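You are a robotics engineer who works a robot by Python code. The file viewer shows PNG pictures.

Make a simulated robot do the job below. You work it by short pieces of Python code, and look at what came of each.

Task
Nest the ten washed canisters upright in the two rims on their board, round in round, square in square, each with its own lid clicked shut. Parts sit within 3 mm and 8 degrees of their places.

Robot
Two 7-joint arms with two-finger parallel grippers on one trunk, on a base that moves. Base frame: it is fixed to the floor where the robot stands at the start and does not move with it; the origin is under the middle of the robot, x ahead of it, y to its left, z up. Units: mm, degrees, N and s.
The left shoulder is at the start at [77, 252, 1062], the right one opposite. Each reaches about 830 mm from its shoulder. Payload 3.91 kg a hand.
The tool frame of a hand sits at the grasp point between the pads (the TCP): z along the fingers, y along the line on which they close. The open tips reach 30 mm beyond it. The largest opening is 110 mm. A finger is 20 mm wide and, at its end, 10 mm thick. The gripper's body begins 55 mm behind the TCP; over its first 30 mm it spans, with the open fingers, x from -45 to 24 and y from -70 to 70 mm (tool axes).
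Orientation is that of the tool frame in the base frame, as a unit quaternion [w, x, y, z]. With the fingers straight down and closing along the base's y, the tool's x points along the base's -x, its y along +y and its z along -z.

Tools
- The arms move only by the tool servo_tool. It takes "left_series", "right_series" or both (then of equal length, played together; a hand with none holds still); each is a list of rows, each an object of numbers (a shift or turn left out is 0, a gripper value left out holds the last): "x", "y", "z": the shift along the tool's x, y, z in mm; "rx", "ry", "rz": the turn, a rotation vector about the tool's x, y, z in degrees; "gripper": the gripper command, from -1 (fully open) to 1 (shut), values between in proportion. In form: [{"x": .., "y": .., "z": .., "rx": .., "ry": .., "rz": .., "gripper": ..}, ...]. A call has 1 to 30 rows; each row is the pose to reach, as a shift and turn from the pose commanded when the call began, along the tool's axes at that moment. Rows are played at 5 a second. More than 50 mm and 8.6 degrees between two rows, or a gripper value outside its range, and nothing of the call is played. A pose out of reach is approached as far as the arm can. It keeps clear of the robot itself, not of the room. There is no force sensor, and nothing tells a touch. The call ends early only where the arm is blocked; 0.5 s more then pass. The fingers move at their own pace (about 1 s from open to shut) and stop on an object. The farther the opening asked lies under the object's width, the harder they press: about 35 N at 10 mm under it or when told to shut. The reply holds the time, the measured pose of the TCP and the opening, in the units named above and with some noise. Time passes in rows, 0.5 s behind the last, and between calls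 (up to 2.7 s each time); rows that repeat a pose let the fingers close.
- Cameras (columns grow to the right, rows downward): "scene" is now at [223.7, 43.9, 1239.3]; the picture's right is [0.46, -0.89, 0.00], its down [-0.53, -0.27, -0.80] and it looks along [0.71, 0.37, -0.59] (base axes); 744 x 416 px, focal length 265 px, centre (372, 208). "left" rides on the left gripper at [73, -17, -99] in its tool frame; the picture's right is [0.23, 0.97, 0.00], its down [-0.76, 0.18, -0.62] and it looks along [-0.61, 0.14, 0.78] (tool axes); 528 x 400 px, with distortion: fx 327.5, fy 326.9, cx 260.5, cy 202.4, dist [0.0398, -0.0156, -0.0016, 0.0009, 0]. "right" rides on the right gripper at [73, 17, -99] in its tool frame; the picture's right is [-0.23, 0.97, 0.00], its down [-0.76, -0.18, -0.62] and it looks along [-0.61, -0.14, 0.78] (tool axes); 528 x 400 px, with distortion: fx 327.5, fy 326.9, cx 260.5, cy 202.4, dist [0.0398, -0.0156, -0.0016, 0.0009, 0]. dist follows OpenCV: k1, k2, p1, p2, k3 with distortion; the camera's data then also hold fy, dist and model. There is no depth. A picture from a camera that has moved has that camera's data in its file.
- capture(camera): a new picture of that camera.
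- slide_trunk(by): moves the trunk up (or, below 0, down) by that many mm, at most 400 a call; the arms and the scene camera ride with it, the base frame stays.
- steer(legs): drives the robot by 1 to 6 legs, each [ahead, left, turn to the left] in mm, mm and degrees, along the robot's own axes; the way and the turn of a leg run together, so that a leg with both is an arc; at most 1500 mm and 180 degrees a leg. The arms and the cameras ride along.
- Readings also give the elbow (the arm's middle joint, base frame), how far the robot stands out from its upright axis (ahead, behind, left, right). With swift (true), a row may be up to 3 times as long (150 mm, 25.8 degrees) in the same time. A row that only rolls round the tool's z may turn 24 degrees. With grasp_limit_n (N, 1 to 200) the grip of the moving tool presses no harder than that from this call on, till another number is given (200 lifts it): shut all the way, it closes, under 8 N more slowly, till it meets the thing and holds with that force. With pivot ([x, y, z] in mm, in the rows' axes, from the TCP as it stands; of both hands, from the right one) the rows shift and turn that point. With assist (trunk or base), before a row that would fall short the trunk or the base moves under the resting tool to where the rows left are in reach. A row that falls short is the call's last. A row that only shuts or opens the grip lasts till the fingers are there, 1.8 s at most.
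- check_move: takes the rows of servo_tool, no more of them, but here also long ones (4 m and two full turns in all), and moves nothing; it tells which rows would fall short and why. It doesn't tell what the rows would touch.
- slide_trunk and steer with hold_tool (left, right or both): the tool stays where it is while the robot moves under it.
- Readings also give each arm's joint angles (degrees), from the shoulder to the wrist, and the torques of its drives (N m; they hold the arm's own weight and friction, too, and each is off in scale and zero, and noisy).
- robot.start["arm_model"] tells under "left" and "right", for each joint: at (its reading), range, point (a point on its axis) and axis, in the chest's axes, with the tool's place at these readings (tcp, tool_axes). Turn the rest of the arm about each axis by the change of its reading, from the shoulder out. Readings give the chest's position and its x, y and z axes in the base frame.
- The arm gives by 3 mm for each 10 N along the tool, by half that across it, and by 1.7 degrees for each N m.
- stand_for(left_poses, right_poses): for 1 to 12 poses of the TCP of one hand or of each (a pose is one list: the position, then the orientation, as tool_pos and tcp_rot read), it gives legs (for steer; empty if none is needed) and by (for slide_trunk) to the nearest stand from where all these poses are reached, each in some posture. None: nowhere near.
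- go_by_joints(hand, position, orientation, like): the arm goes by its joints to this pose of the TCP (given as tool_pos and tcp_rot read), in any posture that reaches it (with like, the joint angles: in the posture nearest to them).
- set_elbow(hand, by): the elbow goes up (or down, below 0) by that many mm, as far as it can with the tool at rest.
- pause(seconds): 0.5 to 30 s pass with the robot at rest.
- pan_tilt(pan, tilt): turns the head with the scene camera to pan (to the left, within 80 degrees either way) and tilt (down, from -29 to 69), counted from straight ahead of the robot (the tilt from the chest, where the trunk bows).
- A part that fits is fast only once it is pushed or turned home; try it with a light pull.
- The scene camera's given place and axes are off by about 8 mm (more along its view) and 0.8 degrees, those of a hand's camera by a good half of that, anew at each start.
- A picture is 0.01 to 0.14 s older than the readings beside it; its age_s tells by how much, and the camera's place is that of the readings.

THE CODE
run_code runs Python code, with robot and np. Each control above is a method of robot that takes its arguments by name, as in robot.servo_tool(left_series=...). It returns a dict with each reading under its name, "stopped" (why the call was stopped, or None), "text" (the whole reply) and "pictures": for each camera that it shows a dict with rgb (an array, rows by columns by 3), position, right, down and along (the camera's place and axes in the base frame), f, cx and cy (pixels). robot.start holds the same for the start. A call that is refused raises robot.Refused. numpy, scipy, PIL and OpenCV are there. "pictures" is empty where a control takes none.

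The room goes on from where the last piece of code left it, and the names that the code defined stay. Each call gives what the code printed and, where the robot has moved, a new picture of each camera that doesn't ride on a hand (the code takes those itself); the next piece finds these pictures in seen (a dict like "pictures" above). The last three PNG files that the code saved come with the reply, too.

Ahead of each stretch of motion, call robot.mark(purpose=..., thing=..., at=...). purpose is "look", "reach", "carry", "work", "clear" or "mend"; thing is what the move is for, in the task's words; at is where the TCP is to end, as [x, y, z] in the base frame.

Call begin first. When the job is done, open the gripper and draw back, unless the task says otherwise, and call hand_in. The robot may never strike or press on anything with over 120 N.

Request:
begin()

```text
The code runs in /workdir/runs/start0.
time: 0.0
left_tool_pos: [494.6, 256.9, 1064.7]
left_tcp_rot: [0.0, -0.001, 1.0, 0.001]
left_width: 110.1
left_joint angles: [-7.3, 138.1, 53.9, 99.6, 125.0, -86.8, 45.0]
left_joint torques: [13.82, 4.76, 6.98, -4.22, 0.07, -0.01, 0.05]
left_elbow: [259.0, 455.1, 1252.8]
right_tool_pos: [397.2, -170.1, 1029.9]
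right_tcp_rot: [0.0, 0.0, 1.0, 0.0]
right_width: 109.9
right_joint angles: [3.7, 146.4, 48.1, 121.5, -46.5, 69.7, -119.4]
right_joint torques: [11.07, 1.5, 4.88, -4.41, 0.07, -0.18, -0.13]
right_elbow: [235.5, -416.7, 1308.1]
trunk travel left (down, up): [-325.0, 189.0]
robot x, y, heading: [-4.4, -1.1, -0.1]
stands out: [546.0, 311.0, 537.0, 494.0]
chest position: [59.8, 0.5, 1072.1]
chest axes: [[0.8457, 0.0, -0.5337], [0.0, 1.0, 0.0], [0.5337, 0.0, 0.8457]]
head pan, tilt: [27.3, 36.4]
at 0 s; pictures: scene
```

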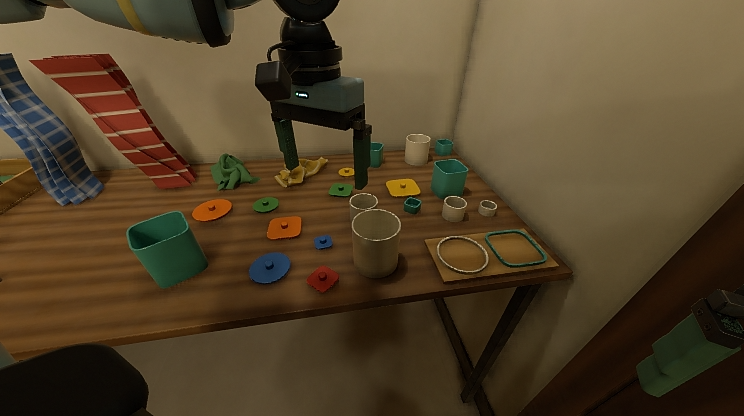

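```python
import json
s=robot.start
for k,v in s.items():
    if k not in ('pictures','text'): print(k, v)
from PIL import Image
print(s['pictures'].keys())
for c in ['scene','left','right']:
    r=robot.capture(camera=c)
    p=r['pictures'][c]
    print({k:v for k,v in p.items() if k!='rgb'})
    im=Image.fromarray(p['rgb']); im=im.resize((im.width*2,im.height*2),Image.LANCZOS); im.save(c+'.png')
print(r['text'])
```

```text
stopped None
time 0.0
left_tool_pos [494.6, 256.9, 1064.7]
left_tcp_rot [0.0, -0.001, 1.0, 0.001]
left_width 110.1
left_joint angles [-7.3, 138.1, 53.9, 99.6, 125.0, -86.8, 45.0]
left_joint torques [13.82, 4.76, 6.98, -4.22, 0.07, -0.01, 0.05]
left_elbow [259.0, 455.1, 1252.8]
right_tool_pos [397.2, -170.1, 1029.9]
right_tcp_rot [0.0, 0.0, 1.0, 0.0]
right_width 109.9
right_joint angles [3.7, 146.4, 48.1, 121.5, -46.5, 69.7, -119.4]
right_joint torques [11.07, 1.5, 4.88, -4.41, 0.07, -0.18, -0.13]
right_elbow [235.5, -416.7, 1308.1]
trunk travel left (down, up) [-325.0, 189.0]
robot x, y, heading [-4.4, -1.1, -0.1]
stands out [546.0, 311.0, 537.0, 494.0]
chest position [59.8, 0.5, 1072.1]
chest axes [[0.8457, 0.0, -0.5337], [0.0, 1.0, 0.0], [0.5337, 0.0, 0.8457]]
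head pan, tilt [27.3, 36.4]
arm_model {'left': {'at': [-7.26, 138.1, 53.95, 99.58, 125.0, -86.83, 44.95], 'range': [[-66.0, 170.0], [-23.0, 147.0], [-147.0, 147.0], [2.0, 144.0], [-164.0, 164.0], [-115.0, 115.0], [-172.0, 172.0]], 'point': [[20.0, 182.0, 0.0], [20.0, 252.0, 0.0], [29.4, 318.7, 73.7], [70.9, 456.2, 259.6], [138.6, 403.7, 316.3], [269.6, 256.5, 385.6], [299.0, 256.5, 339.2]], 'axis': [[0.0, -1.0, 0.0], [0.992, 0.0, -0.1265], [-0.0941, -0.6678, -0.7384], [0.7523, 0.4381, -0.4921], [-0.6273, 0.7046, -0.3318], [-0.5965, -0.7086, -0.3771], [-0.5347, 0.0004, 0.845]], 'slides': [False, False, False, False, False, False, False], 'tcp': [371.2, 256.4, 225.1], 'tool_axes': [[-0.845, -0.0012, -0.5347], [-0.0008, 1.0, -0.001], [0.5347, -0.0004, -0.845]]}, 'right': {'at': [3.66, 146.44, 48.15, 121.47, -46.48, 69.73, -119.36], 'range': [[-66.0, 170.0], [-23.0, 147.0], [-147.0, 147.0], [2.0, 144.0], [-164.0, 164.0], [-115.0, 115.0], [-172.0, 172.0]], 'point': [[20.0, -182.0, 0.0], [20.0, -252.0, 0.0], [14.7, -307.2, 83.0], [21.5, -417.4, 290.4], [86.5, -341.4, 314.1], [206.3, -170.5, 304.2], [235.6, -170.5, 257.7]], 'axis': [[0.0, -1.0, 0.0], [-0.998, 0.0, -0.0638], [-0.0532, -0.5529, 0.8316], [-0.7669, 0.556, 0.3206], [0.5733, 0.818, -0.0473], [-0.7373, 0.4898, -0.4652], [0.5339, 0.0005, -0.8456]], 'slides': [False, False, False, False, False, False, False], 'tcp': [307.7, -170.4, 143.6], 'tool_axes': [[-0.8456, -0.0005, -0.5339], [-0.0006, 1.0, 0.0001], [0.5339, 0.0005, -0.8456]]}}
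dict_keys(['scene', 'right', 'left'])
{'position': array([ 223.7,   43.9, 1239.3]), 'right': array([ 0.4593, -0.8883,  0.    ]), 'down': array([-0.5272, -0.2726, -0.8048]), 'along': array([ 0.7149,  0.3697, -0.5936]), 'f': 264.8, 'cx': 372.0, 'cy': 208.0, 'age_s': 0.024}
{'position': array([ 420.5,  239.2, 1164.7]), 'right': array([-2.272e-01,  9.739e-01,  1.000e-04]), 'down': array([0.7608, 0.1775, 0.6243]), 'along': array([ 0.6079,  0.1419, -0.7811]), 'f': 327.5, 'cx': 260.5, 'cy': 202.4, 'fy': 326.9, 'dist': array([ 0.0398, -0.0156, -0.0016,  0.0009,  0.    ]), 'model': 'radial', 'age_s': 0.033}
{'position': array([ 323.8, -154.6, 1128.4]), 'right': array([ 2.270e-01,  9.739e-01, -7.000e-04]), 'down': array([ 0.761 , -0.1769,  0.6241]), 'along': array([ 0.6077, -0.1421, -0.7814]), 'f': 327.5, 'cx': 260.5, 'cy': 202.4, 'fy': 326.9, 'dist': array([ 0.0398, -0.0156, -0.0016,  0.0009,  0.    ]), 'model': 'radial', 'age_s': 0.033}
taken
at 0 s; pictures: scene.png, left.png, right.png
```

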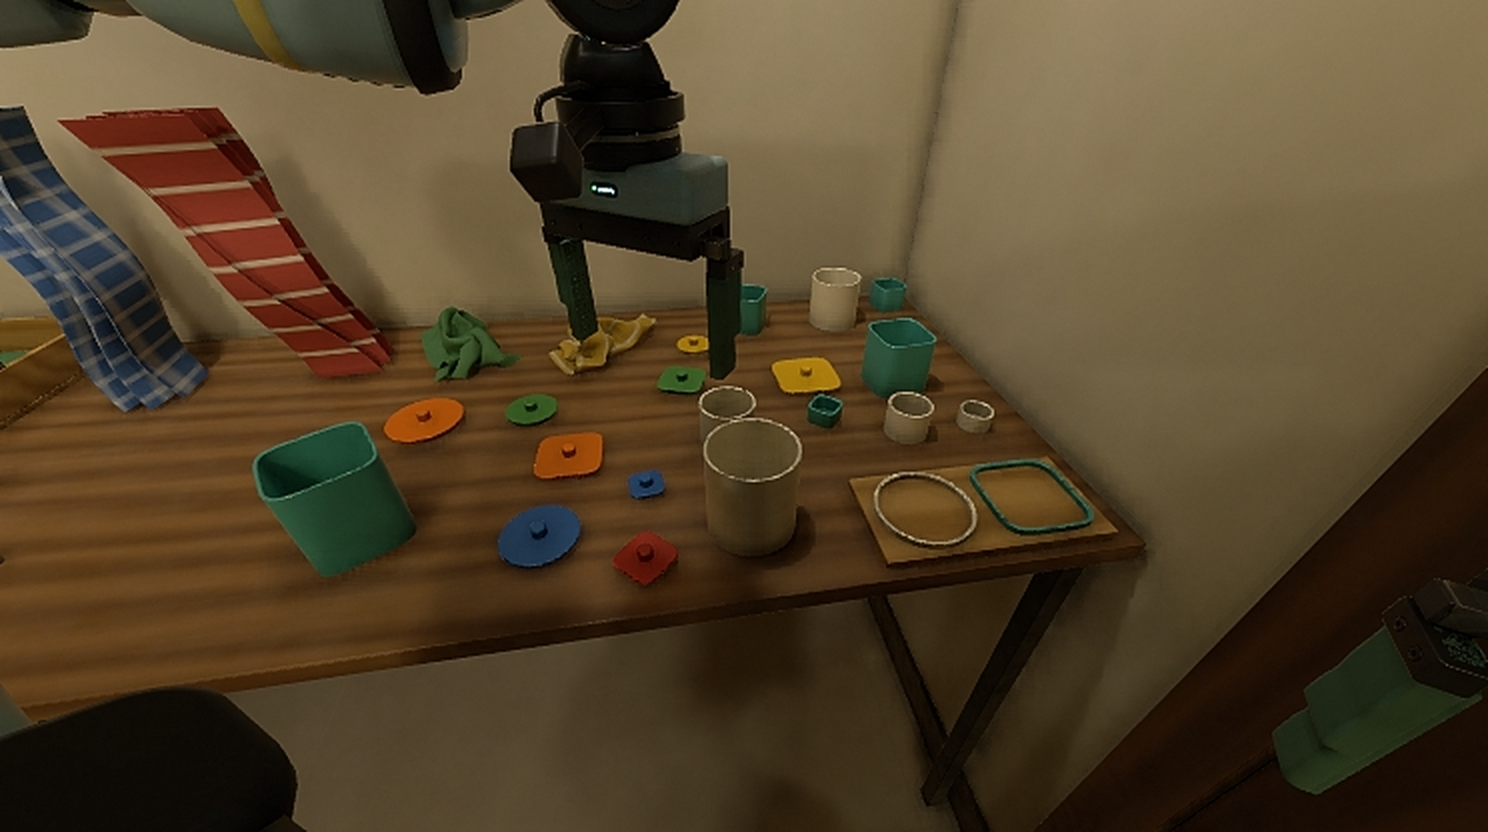

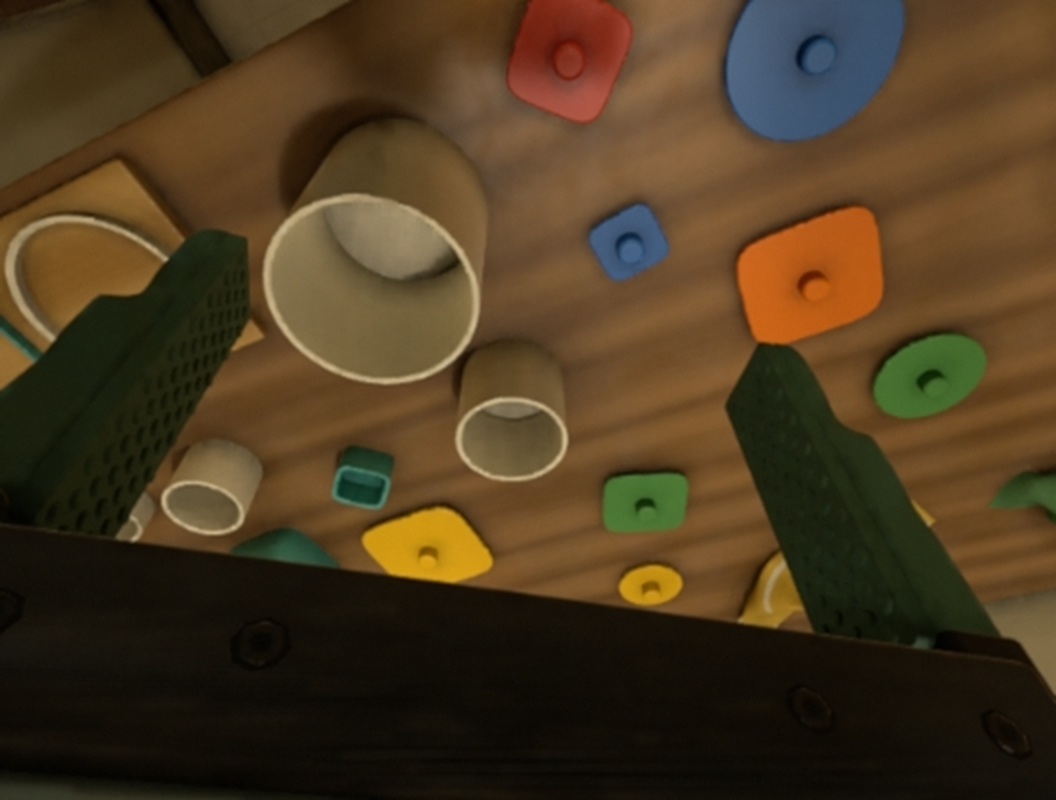

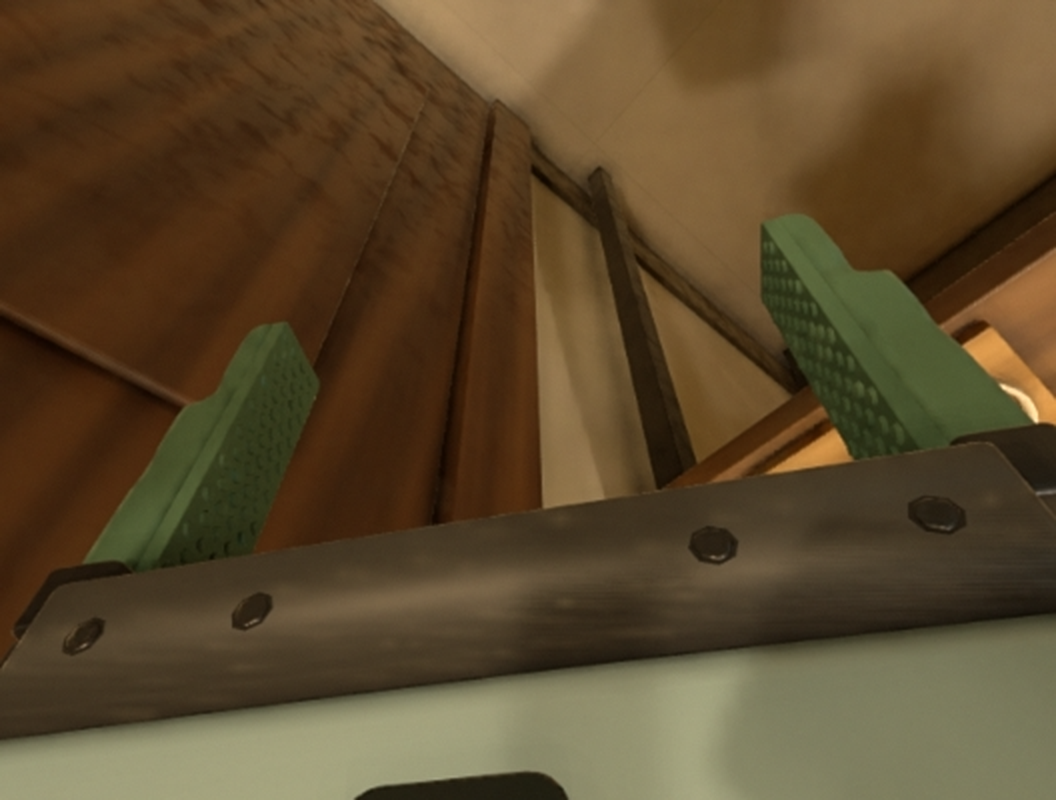

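```python
import cv2, numpy as np
from PIL import Image, ImageDraw
from scipy.spatial.transform import Rotation as Rot
from scipy.optimize import least_squares
np.set_printoptions(precision=2,suppress=True,linewidth=160)
def cap(c):
    return robot.capture(camera=c)['pictures'][c]
def camR(p):
    R=np.array([p['right'],p['down'],p['along']],float).T
    U,_,Vt=np.linalg.svd(R); return U@Vt
def Kd(p):
    K=np.array([[p['f'],0,p['cx']],[0,p.get('fy',p['f']),p['cy']],[0,0,1.]])
    return K,np.array(p.get('dist',np.zeros(5)),float)
def ray(p,uv):
    K,d=Kd(p); uv=np.atleast_2d(np.array(uv,float))
    n=cv2.undistortPoints(uv.reshape(-1,1,2),K,d).reshape(-1,2)
    v=np.c_[n,np.ones(len(n))]@camR(p).T
    return v/np.linalg.norm(v,axis=1)[:,None]
def onz(p,uv,z):
    v=ray(p,uv); o=np.array(p['position'],float)
    return o+v*((z-o[2])/v[:,2])[:,None]
def proj(p,X):
    K,d=Kd(p); X=np.atleast_2d(np.array(X,float))
    c=(X-np.array(p['position']))@camR(p)
    x=c[:,0]/c[:,2]; y=c[:,1]/c[:,2]; r2=x*x+y*y
    k=1+d[0]*r2+d[1]*r2*r2+d[4]*r2**3
    xd=x*k+2*d[2]*x*y+d[3]*(r2+2*x*x); yd=y*k+d[2]*(r2+2*y*y)+2*d[3]*x*y
    return np.c_[K[0,0]*xd+K[0,2],K[1,1]*yd+K[1,2]]
def tri(obs):
    A=np.zeros((3,3));b=np.zeros(3)
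    for p,uv in obs:
        v=ray(p,uv)[0];M=np.eye(3)-np.outer(v,v);A+=M;b+=M@np.array(p['position'])
    X=np.linalg.solve(A,b)
    return X,[np.round(proj(p,X)[0]-uv,1) for p,uv in obs]
def zoom(p,box,k,name,marks=(),grid=True,gain=1.0,step=20):
    rgb=p['rgb'] if isinstance(p,dict) else p
    x0,y0,x1,y1=box
    a=rgb[y0:y1,x0:x1].astype(float)
    if gain!=1: a=255*(a/255)**(1/gain)
    im=Image.fromarray(np.clip(a,0,255).astype(np.uint8)).resize((a.shape[1]*k,a.shape[0]*k),Image.BICUBIC)
    d=ImageDraw.Draw(im)
    if grid:
        for x in range((x0//step+1)*step,x1,step):
            d.line([((x-x0+.5)*k,0),((x-x0+.5)*k,8)],fill='white'); d.text(((x-x0+.5)*k+2,8),str(x),fill='white')
        for y in range((y0//step+1)*step,y1,step):
            d.line([(0,(y-y0+.5)*k),(8,(y-y0+.5)*k)],fill='white'); d.text((10,(y-y0+.5)*k-5),str(y),fill='white')
    for m in marks:
        m=np.atleast_2d(m)
        for u,v in m:
            x=(u-x0+.5)*k;y=(v-y0+.5)*k
            d.ellipse([x-1,y-1,x+1,y+1],fill=(255,0,255))
    if name: im.save(name)
    return im
def avg(c,n=6):
    ps=[cap(c) for i in range(n)]
    p=dict(ps[-1]); p['rgb']=np.clip(np.mean([q['rgb'].astype(float) for q in ps],0)+.5,0,255).astype(np.uint8)
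    p['position']=np.mean([q['position'] for q in ps],0)
    for k in ['right','down','along']: p[k]=np.mean([q[k] for q in ps],0)
    return p
S0=avg('scene');L0=avg('left')
print(robot.capture(camera='scene')['text'])
zoom(S0,(110,110,350,310),6,'a.png',gain=1.4)
zoom(S0,(330,110,590,310),6,'b.png',gain=1.4)
zoom(L0,(0,0,528,330),3,'c.png',gain=1.3)
```

```text
taken
at 0 s; pictures: a.png, b.png, c.png
```

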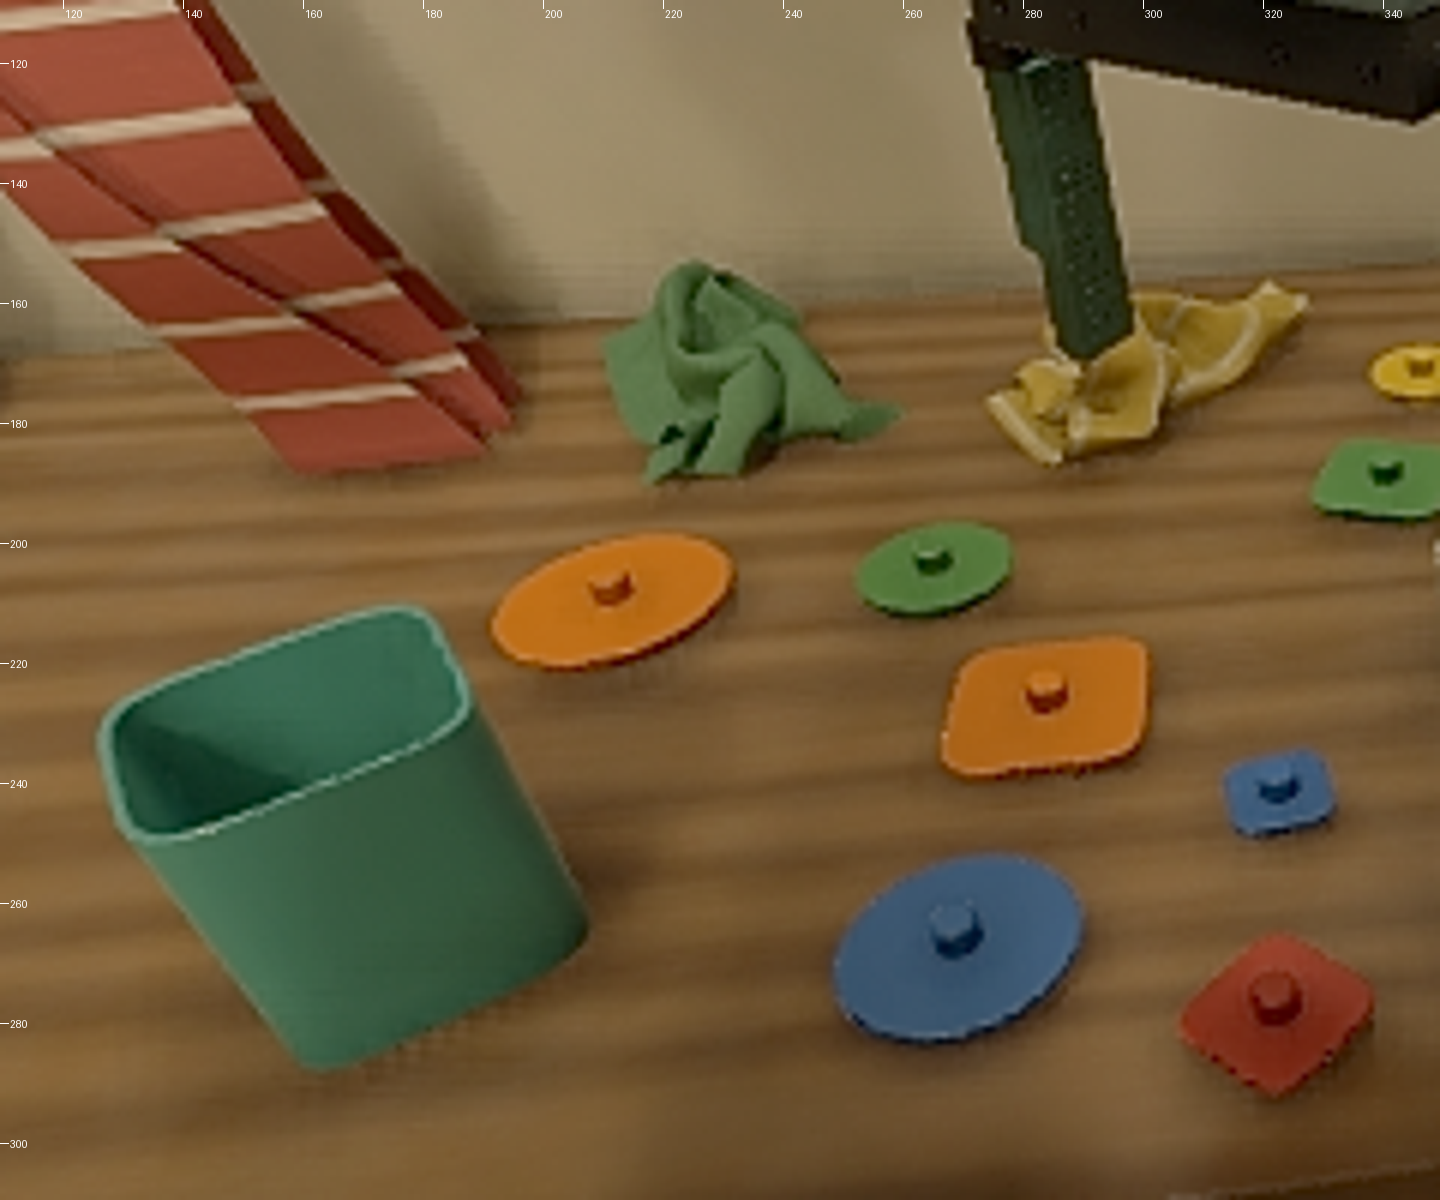

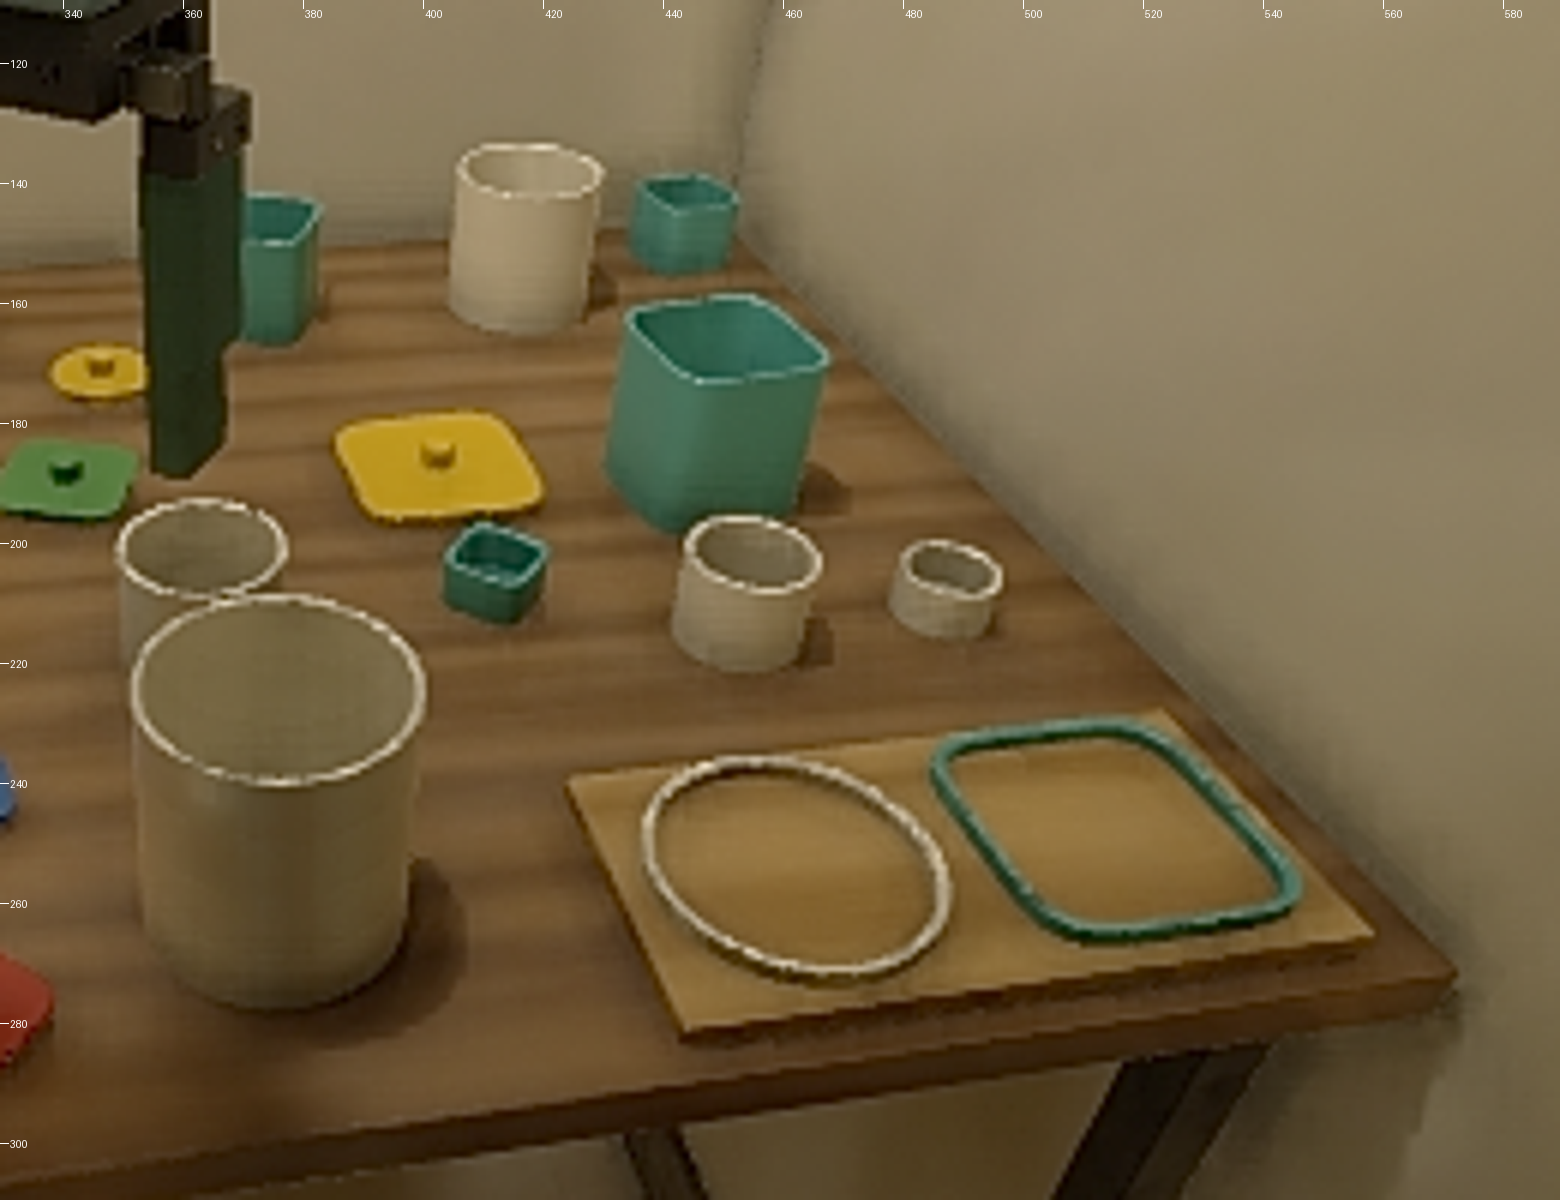

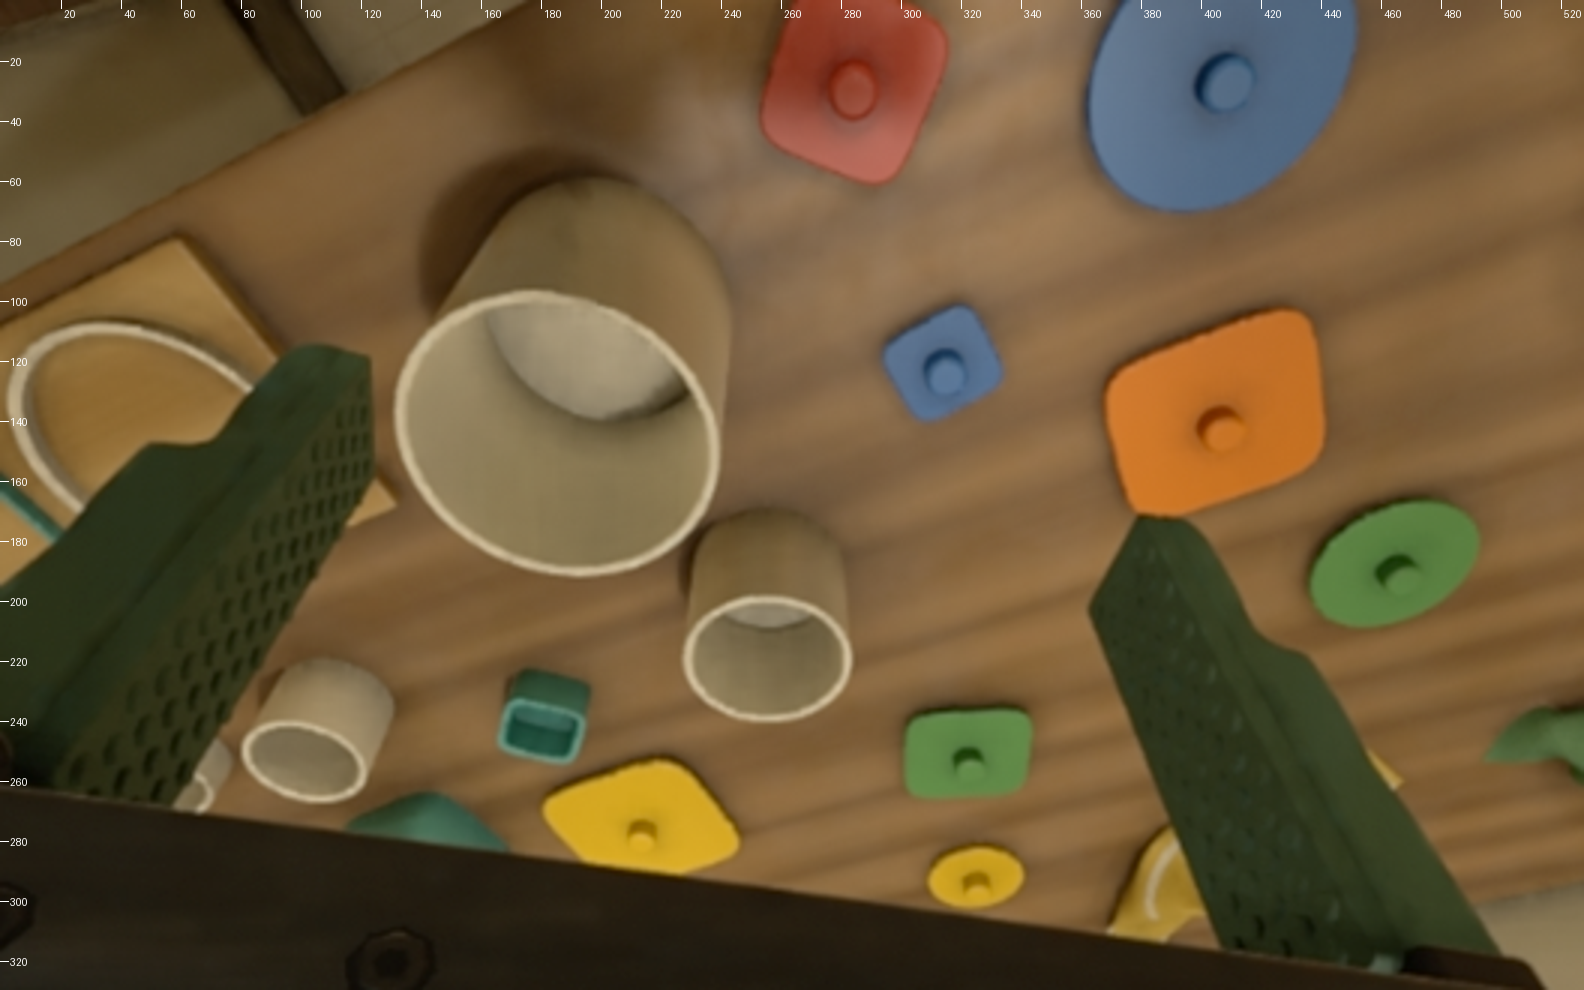

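```python
kn={'redsq':((322.0,274.5),(284.2,29.5)),'bluer':((268.3,262.2),(409.5,27.5)),'bluesq':((322.3,239.7),(314.8,125.2)),'orsq':((283.7,223.2),(407.2,143.8)),'grr':((264.8,201.7),(467.2,192.8)),'grsq':((340.3,187),(322.8,255.5)),'ysq':((402.3,183.8),(213.2,279.5)),'yr':((346.3,169.7),(325.2,295.8)),
'boardFL':((330+685/6-.5,110+1030/6-.5),(178/3-.5,236/3-.5)),'boardBL':((330+566/6-.5,110+778/6-.5),(396/3-.5,505/3-.5))}
for k,(a,b) in kn.items():
    print(k,*tri([(S0,np.array(a)),(L0,np.array(b))]))
```

```text
redsq [474.64 276.31 841.  ] [array([ 1.9, -0.6]), array([ 3.5, -2.7])]
bluer [448.01 382.48 845.87] [array([ 2.8, -0.1]), array([ 6.5, -3.1])]
bluesq [554.17 332.91 840.37] [array([ 1.8, -0.6]), array([ 3.3, -2.3])]
orsq [547.71 432.78 852.67] [array([ 2.2, -0.2]), array([ 4.8, -1.8])]
grr [594.   538.39 848.61] [array([2.3, 0.2]), array([ 5.5, -0.9])]
grsq [724.54 397.56 862.65] [array([ 0.4, -0.3]), array([ 0.7, -0.8])]
ysq [822.44 259.82 855.76] [array([-0.3,  0.5]), array([-0.5,  1. ])]
yr [799.57 425.89 871.33] [array([ 0., -0.]), array([ 0., -0.])]
boardFL [571.61  70.51 831.13] [array([ 0.3, -0.3]), array([ 0.6, -0.6])]
boardBL [658.98 139.5  836.65] [array([ 0.2, -0.2]), array([ 0.3, -0.4])]
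at 0 s; pictures: none, as the robot has not moved
```

```python
def A(x,y): return (110+x/6-.5,110+y/6-.5)
def B(x,y): return (330+x/6-.5,110+y/6-.5)
Z=830
pts={'tableFR':B(1457,970),'tableBR':B(738,228),'tableF':B(0,1183),'tableF2':(20,358),'tableB':A(0,358),'boardFL':B(685,1030),'boardFR':B(1375,933),'boardBL':B(566,778),'boardBR':B(1163,708),
'ringR':B(795,870),'ringS':B(1115,830),'R5 base front':B(270,1005),'R2 base front':B(745,670),'R1 bf':B(945,640),'R4 bf':B(520,335),'S1 bf':B(500,625),'S4 bf':B(680,535),'S2 bf':B(680,277),'S3 bf':B(270,345),'S5 bf':A(320,1070),'S5 br':A(588,930),'orr':A(612,600),'wallfloor':(0,0)}
for k,v in pts.items(): print(k,onz(S0,v,Z)[0])
# rectified top view
def topview(p,z,x0,x1,y0,y1,res=1.0,name=None,gain=1.3):
    ys=np.arange(y1,y0,-res); xs=np.arange(x1,x0,-res)
    Y,X=np.meshgrid(ys,xs)
    P=np.c_[X.ravel(),Y.ravel(),np.full(X.size,z)]
    uv=proj(p,P); 
    bad=((P-p['position'])@np.array(p['along']))<=1
    uv[bad]=-100
    uv=uv.reshape(X.shape+(2,)).astype(np.float32)
    im=cv2.remap(p['rgb'],uv[...,0],uv[...,1],cv2.INTER_CUBIC)
    im=(255*(im/255.)**(1/gain)).astype(np.uint8)
    I=Image.fromarray(im); d=ImageDraw.Draw(I)
    st=100 if res>=0.6 else 20
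    for y in range(int(np.ceil(y0/st)*st),int(y1),st): d.text(((y1-y)/res+2,2),str(y),fill='white'); d.line([((y1-y)/res,0),((y1-y)/res,10)],fill='white')
    for x in range(int(np.ceil(x0/st)*st),int(x1),st): d.text((2,(x1-x)/res+2),str(x),fill='white'); d.line([(0,(x1-x)/res),(10,(x1-x)/res)],fill='white')
    if name: I.save(name)
    return I
topview(S0,830,100,1300,-300,1000,1,'a.png');topview(L0,830,100,1300,-300,1000,1,'b.png')
```

```text
tableFR [ 711.72 -147.53  830.  ]
tableBR [1197.8   205.66  830.  ]
tableF [427.44 232.03 830.  ]
tableF2 [147.9  588.38 830.  ]
tableB [ 513.68 1154.47  830.  ]
boardFL [571.6   70.95 830.  ]
boardFR [ 717.54 -124.35  830.  ]
boardBL [665.39 141.25 830.  ]
boardBR [812.15 -55.2  830.  ]
ringR [657.25  54.97 830.  ]
ringS [730.13 -43.25 830.  ]
R5 base front [520.18 191.79 830.  ]
R2 base front [760.11  96.97 830.  ]
R1 bf [818.15  27.67 830.  ]
R4 bf [997.04 278.11 830.  ]
S1 bf [742.68 195.92 830.  ]
S4 bf [843.85 146.49 830.  ]
S2 bf [1111.04  219.05  830.  ]
S3 bf [922.71 396.08 830.  ]
S5 bf [318.23 528.07 830.  ]
S5 br [393.28 505.65 830.  ]
orr [520.36 664.27 830.  ]
wallfloor [ -4899.89 -19355.51    830.  ]
at 0 s; pictures: a.png, b.png
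```

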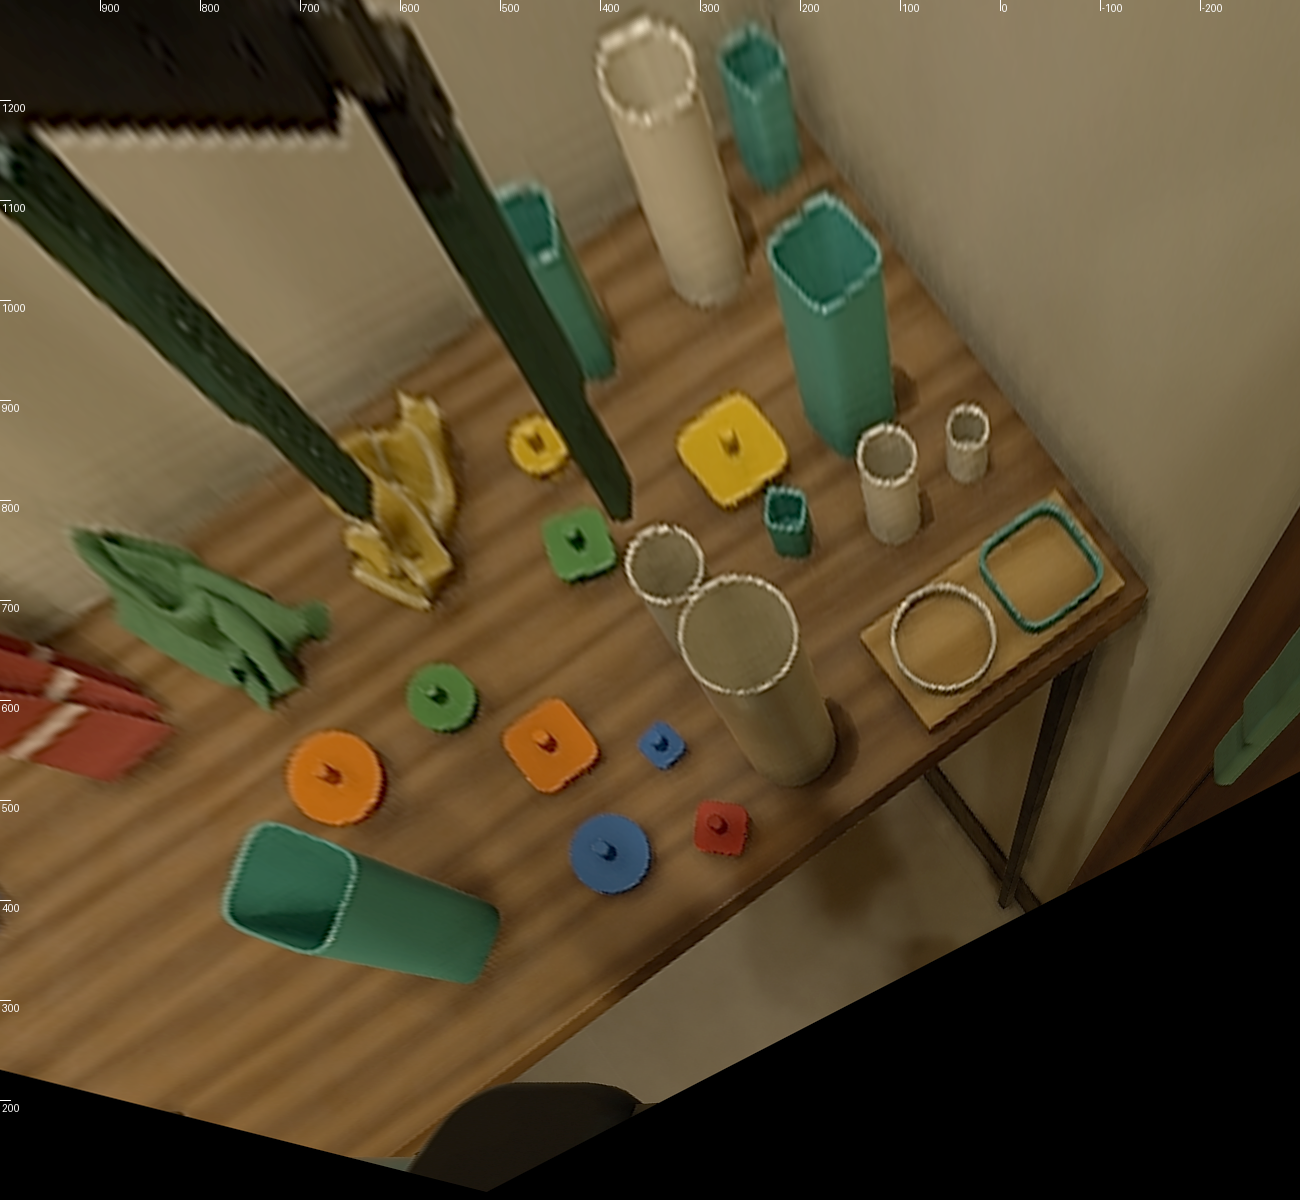

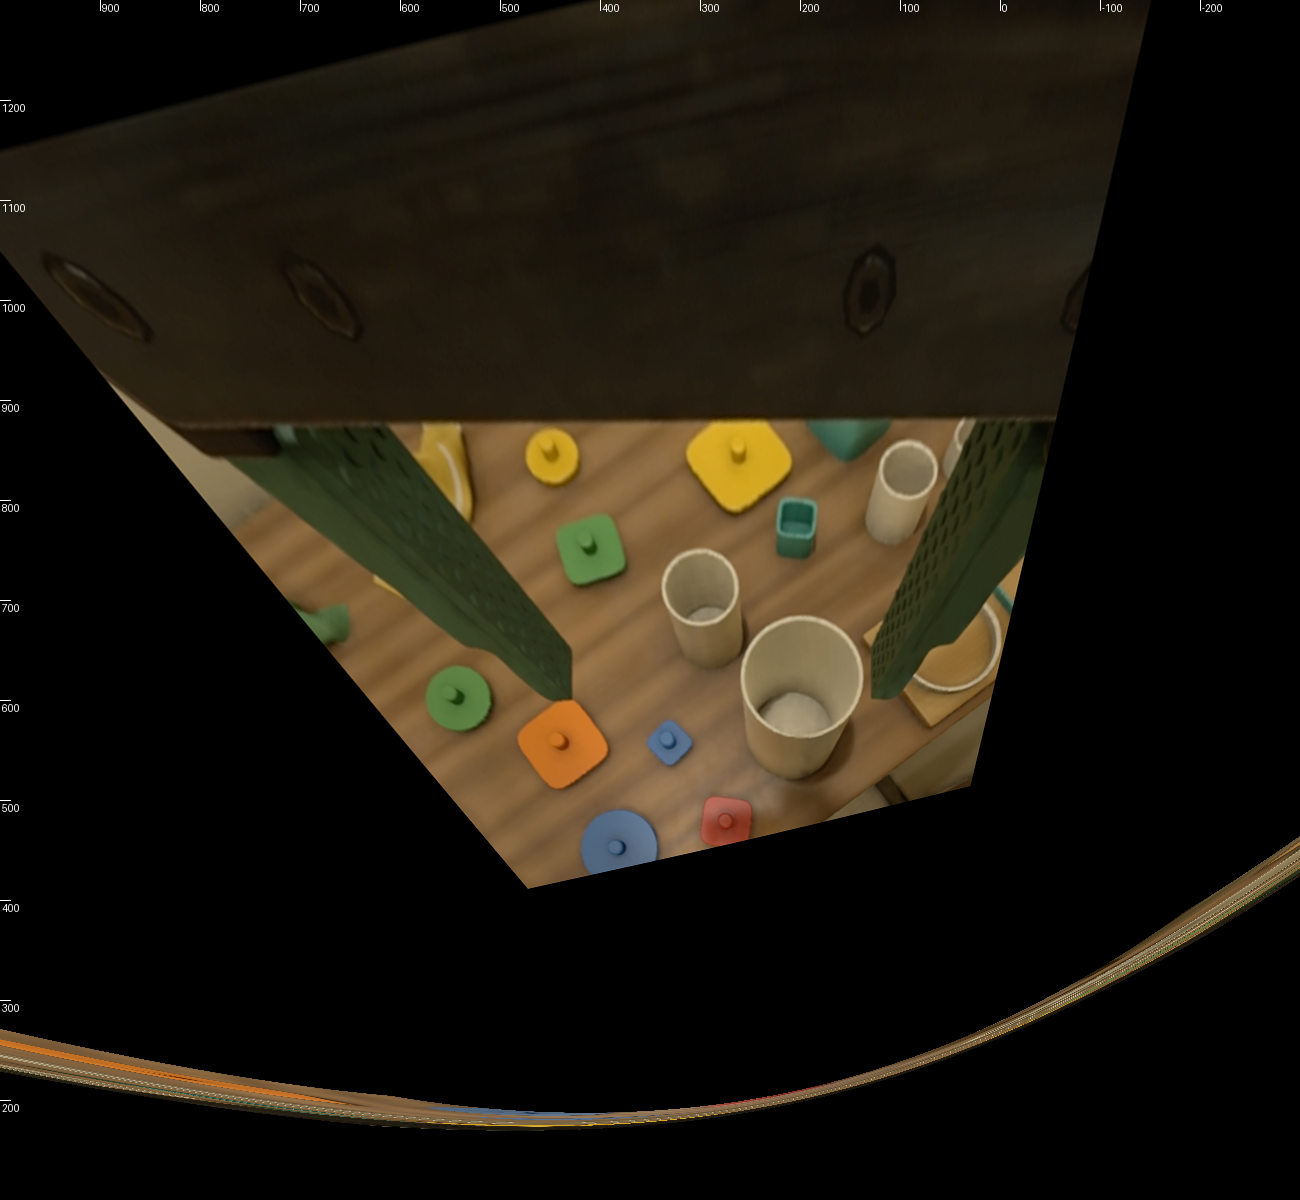

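```python
def qdown(yaw,tilt=0):
    # fingers down; tool -x points along heading yaw; tilt>0 leans the fingers toward that heading
    R=Rot.from_euler('z',yaw,degrees=True)*Rot.from_euler('y',180-tilt,degrees=True)
    return R
def toq(R):
    x,y,z,w=R.as_quat(); return [float(w),float(x),float(y),float(z)]
def fromq(q): return Rot.from_quat([q[1],q[2],q[3],q[0]])
def pose(p,R): return [float(v) for v in p]+toq(R)
for nm,p in [('S2',(1130,225,890)),('R4',(1030,290,930)),('S3',(950,405,920)),('ringS',(730,-43,990))]:
    for side in ['left','right']:
        for tilt in (0,30):
            try:
                r=robot.stand_for(**{side+'_poses':[pose(p,qdown(37,tilt))]})
                print(nm,side,tilt,r['text'])
            except Exception as e: print(nm,side,e)
print(r.keys())
```

```text
S2 left 0 legs: [[375.0, 0.0, 0.0], [0.0, 0.0, -60.0]]
by: 100.0
S2 left 30 legs: [[375.0, 0.0, 0.0], [0.0, 0.0, -30.0]]
by: 0.0
S2 right 0 legs: [[450.0, 75.0, 0.0], [0.0, 0.0, 60.0]]
by: 100.0
S2 right 30 legs: [[450.0, 75.0, 0.0], [0.0, 0.0, 30.0]]
by: 0.0
R4 left 0 legs: [[375.0, 0.0, 0.0], [0.0, 0.0, -30.0]]
by: 0.0
R4 left 30 legs: [[375.0, 0.0, 0.0]]
by: 0.0
R4 right 0 legs: [[375.0, 300.0, 0.0], [0.0, 0.0, 30.0]]
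by: 100.0
R4 right 30 legs: [[300.0, 225.0, 0.0], [0.0, 0.0, 30.0]]
by: 0.0
S3 left 0 legs: [[375.0, 75.0, 0.0]]
by: 0.0
S3 left 30 legs: [[300.0, 0.0, 0.0]]
by: 0.0
S3 right 0 legs: [[375.0, 300.0, 0.0], [0.0, 0.0, 30.0]]
by: 100.0
S3 right 30 legs: [[300.0, 225.0, 0.0], [0.0, 0.0, 30.0]]
by: 0.0
ringS left 0 legs: [[225.0, -75.0, 0.0]]
by: 0.0
ringS left 30 legs: [[150.0, -75.0, 0.0]]
by: 0.0
ringS right 0 legs: [[225.0, 0.0, 0.0]]
by: 0.0
ringS right 30 legs: [[75.0, 75.0, 0.0]]
by: 0.0
dict_keys(['stopped', 'text', 'legs', 'by', 'pictures'])
at 0 s; pictures: scene
```

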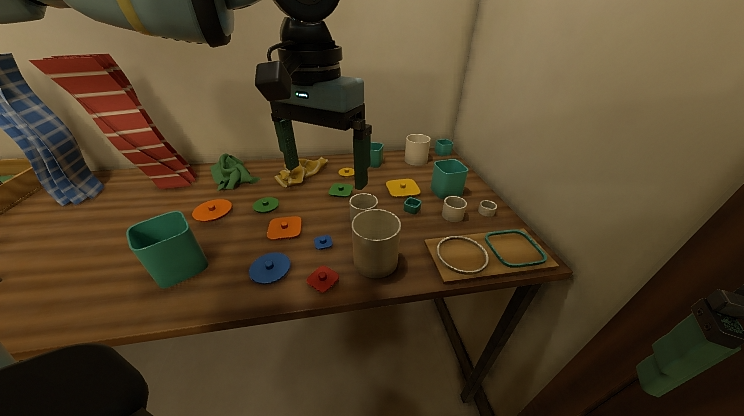

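```python
robot.mark(purpose='look',thing='floor and wall beside the table',at=[494.6,256.9,1064.7])
r=robot.pan_tilt(pan=-5,tilt=69); print(r['text'])
S1=avg('scene',3); zoom(S1,(0,0,744,416),2,'a.png',gain=1.8,step=50)
print({k:v for k,v in S1.items() if k!='rgb'})
```

```text
time: 1.4
left_tool_pos: [494.6, 256.9, 1064.7]
left_tcp_rot: [0.0, -0.001, 1.0, 0.001]
left_width: 110.1
left_joint angles: [-7.3, 138.1, 53.9, 99.6, 125.0, -86.8, 45.0]
left_joint torques: [13.58, 4.97, 7.3, -4.4, 0.11, -0.03, 0.03]
left_elbow: [259.0, 455.1, 1252.8]
right_tool_pos: [397.3, -170.1, 1029.9]
right_tcp_rot: [0.0, 0.0, 1.0, 0.0]
right_width: 109.9
right_joint angles: [3.7, 146.4, 48.1, 121.5, -46.5, 69.7, -119.4]
right_joint torques: [10.98, 1.58, 4.92, -4.12, 0.15, -0.11, -0.11]
right_elbow: [235.5, -416.7, 1308.1]
trunk travel left (down, up): [-325.0, 189.0]
robot x, y, heading: [-4.4, -1.1, -0.1]
stands out: [546.0, 311.0, 537.0, 494.0]
chest position: [59.8, 0.5, 1072.1]
chest axes: [[0.8457, 0.0, -0.5337], [0.0, 1.0, 0.0], [0.5337, 0.0, 0.8457]]
head pan, tilt: [-4.9, 68.7]
{'position': array([ 198.3,   -5.2, 1194.3]), 'right': array([-0.09, -1.  ,  0.  ]), 'down': array([-0.93,  0.08, -0.36]), 'along': array([ 0.36, -0.03, -0.93]), 'f': 264.8, 'cx': 372.0, 'cy': 208.0, 'age_s': 0.031}
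at 1 s; pictures: scene, a.png
```

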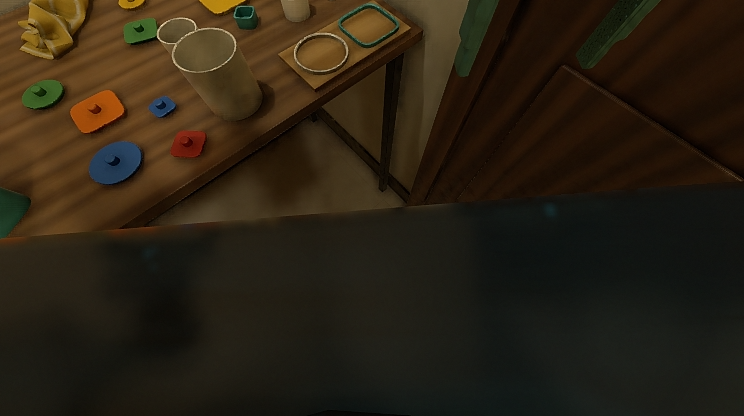

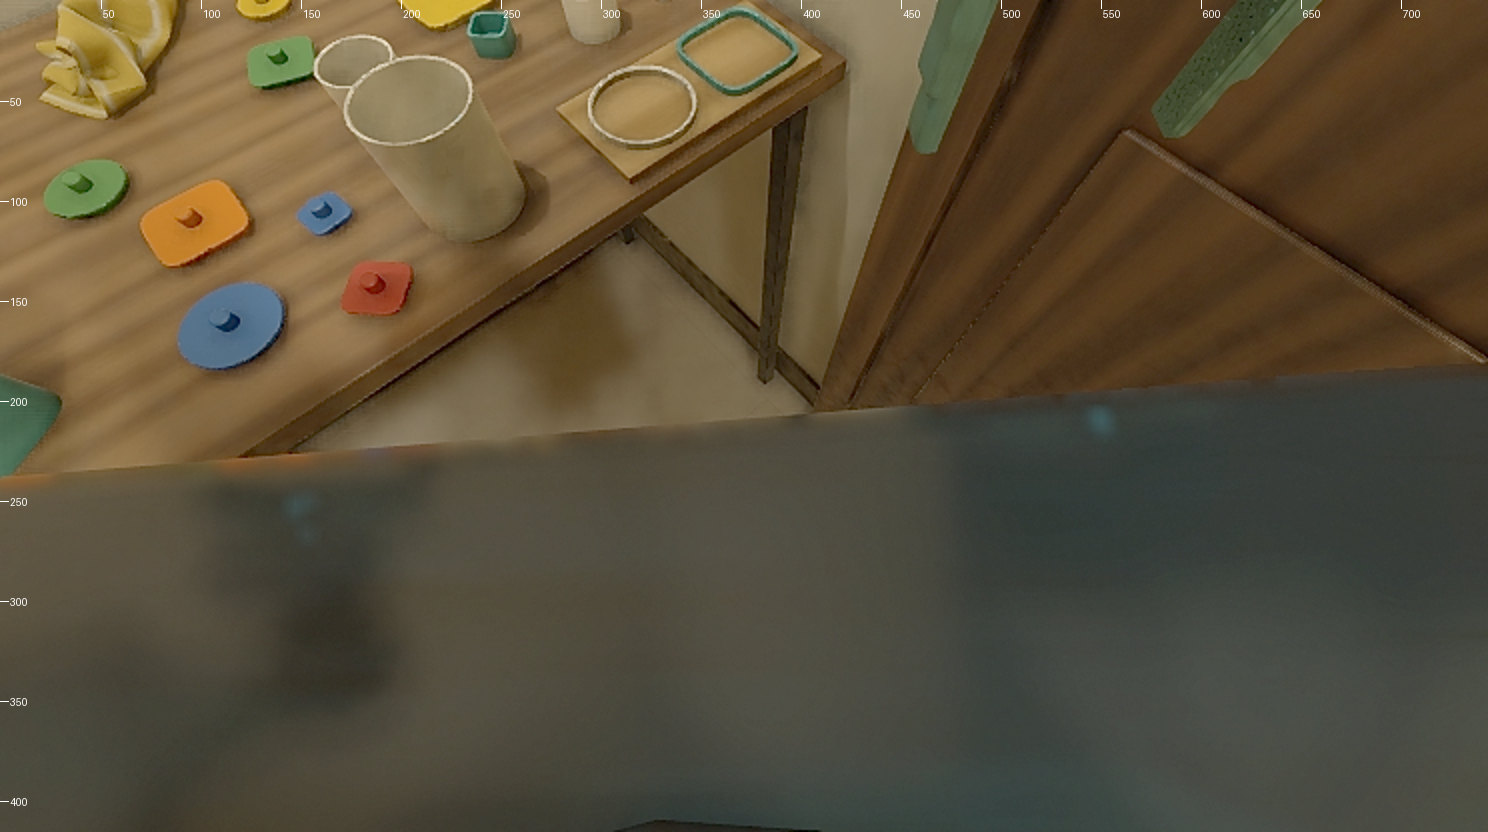

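```python
def C(x,y): return (x/2-.25,y/2-.25)
def tf(P,O=np.array([712,-148.]),ang=36.5):
    a=np.radians(ang);d=np.array(P)[...,:2]-O
    return np.stack([d@[np.cos(a),np.sin(a)],d@[-np.sin(a),np.cos(a)]],-1)
print('leg foot',tf(onz(S1,C(765,383),0)), tf(onz(S1,C(626,243),0)))
print('skirting',tf(onz(S1,C(812,403),0)),tf(onz(S1,C(640,235),0)))
print('corner',onz(S1,C(846,61),830),tri([(S1,np.array(C(846,61))),(S0,np.array(B(1457,970)))]))
for nm,c in [('redsq',C(369,279)),('bluer',C(221,315)),('bluesq',C(319,206)),('orsq',C(186,212)),('grr',C(74,177)),('grsq',C(275,52))]:
    print(nm,tri([(S0,np.array(kn[nm][0])),(S1,np.array(c))]),tri([(L0,np.array(kn[nm][1])),(S1,np.array(c))]))
for dx in (150,200,230,260):
    r=robot.check_move(left_series=[{'x':-dx,'z':150}]); print(dx,r['text'])
```

```text
leg foot [[53.93 15.36]] [[625.49  17.13]]
skirting [[-61.93 -34.6 ]] [[621.7 -28.7]]
corner [[ 710.84 -151.3   830.  ]] (array([ 733.02, -156.74,  813.2 ]), [array([-0.5,  0.5]), array([ 0.7, -0.2])])
redsq (array([481.71, 281.17, 831.54]), [array([ 2.5, -0.9]), array([-2.3,  2.2])]) (array([478.67, 273.17, 839.08]), [array([-1.3,  1. ]), array([-0.7,  0.6])])
bluer (array([463.36, 403.98, 822.06]), [array([ 3.1, -0.8]), array([-3.4,  2.6])]) (array([452.49, 378.79, 842.46]), [array([-1.5,  0.8]), array([-0.9,  0.4])])
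bluesq (array([563.92, 339.48, 829.74]), [array([ 2.4, -0.7]), array([-2.5,  2.2])]) (array([560.16, 330.48, 836.66]), [array([-1.2,  0.8]), array([-0.7,  0.6])])
orsq (array([575.94, 465.  , 820.99]), [array([ 2.6, -0.6]), array([-3.2,  2.3])]) (array([555.17, 432.44, 844.89]), [array([-1.6,  0.7]), array([-1. ,  0.5])])
grr (array([606.43, 552.94, 838.37]), [array([ 2.6, -0.5]), array([-3.7,  2.2])]) (array([595.85, 529.67, 851.12]), [array([-1.1,  0.3]), array([-0.8,  0.3])])
grsq (array([783.51, 434.41, 820.4 ]), [array([ 1.7, -0.5]), array([-2. ,  1.8])]) (array([750.09, 406.5 , 842.32]), [array([-1.6,  1.4]), array([-0.7,  1.4])])
150 left hand would fall short: row 1 (row 1: joint 2 at its end (1 is at the shoulder); short by 8.0 mm and 0.0 degrees; another posture of the arm reaches the last pose; with assist the robot looks for a place from which the rows are in reach)
200 left hand would fall short: row 1 (row 1: joint 2 at its end (1 is at the shoulder); short by 75.0 mm and 0.0 degrees; another posture of the arm reaches the last pose; with assist the robot looks for a place from which the rows are in reach)
230 left hand would fall short: row 1 (row 1: joint 2 at its end (1 is at the shoulder); short by 111.0 mm and 0.0 degrees; the last pose is in reach with the trunk moved by -100.0 mm; with assist the robot looks for a place from which the rows are in reach)
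260 left hand would fall short: row 1 (row 1: joint 2 at its end (1 is at the shoulder); short by 146.0 mm and 0.0 degrees; no clear posture reaches the last pose from here; it does with the base 100.0 mm ahead and 0.0 to the left; it does with the tool turned by [0.0, -30.0, 0.0] degrees about the base axes; with assist the robot looks for a place from which the rows are in reach)
at 1 s; pictures: scene
```

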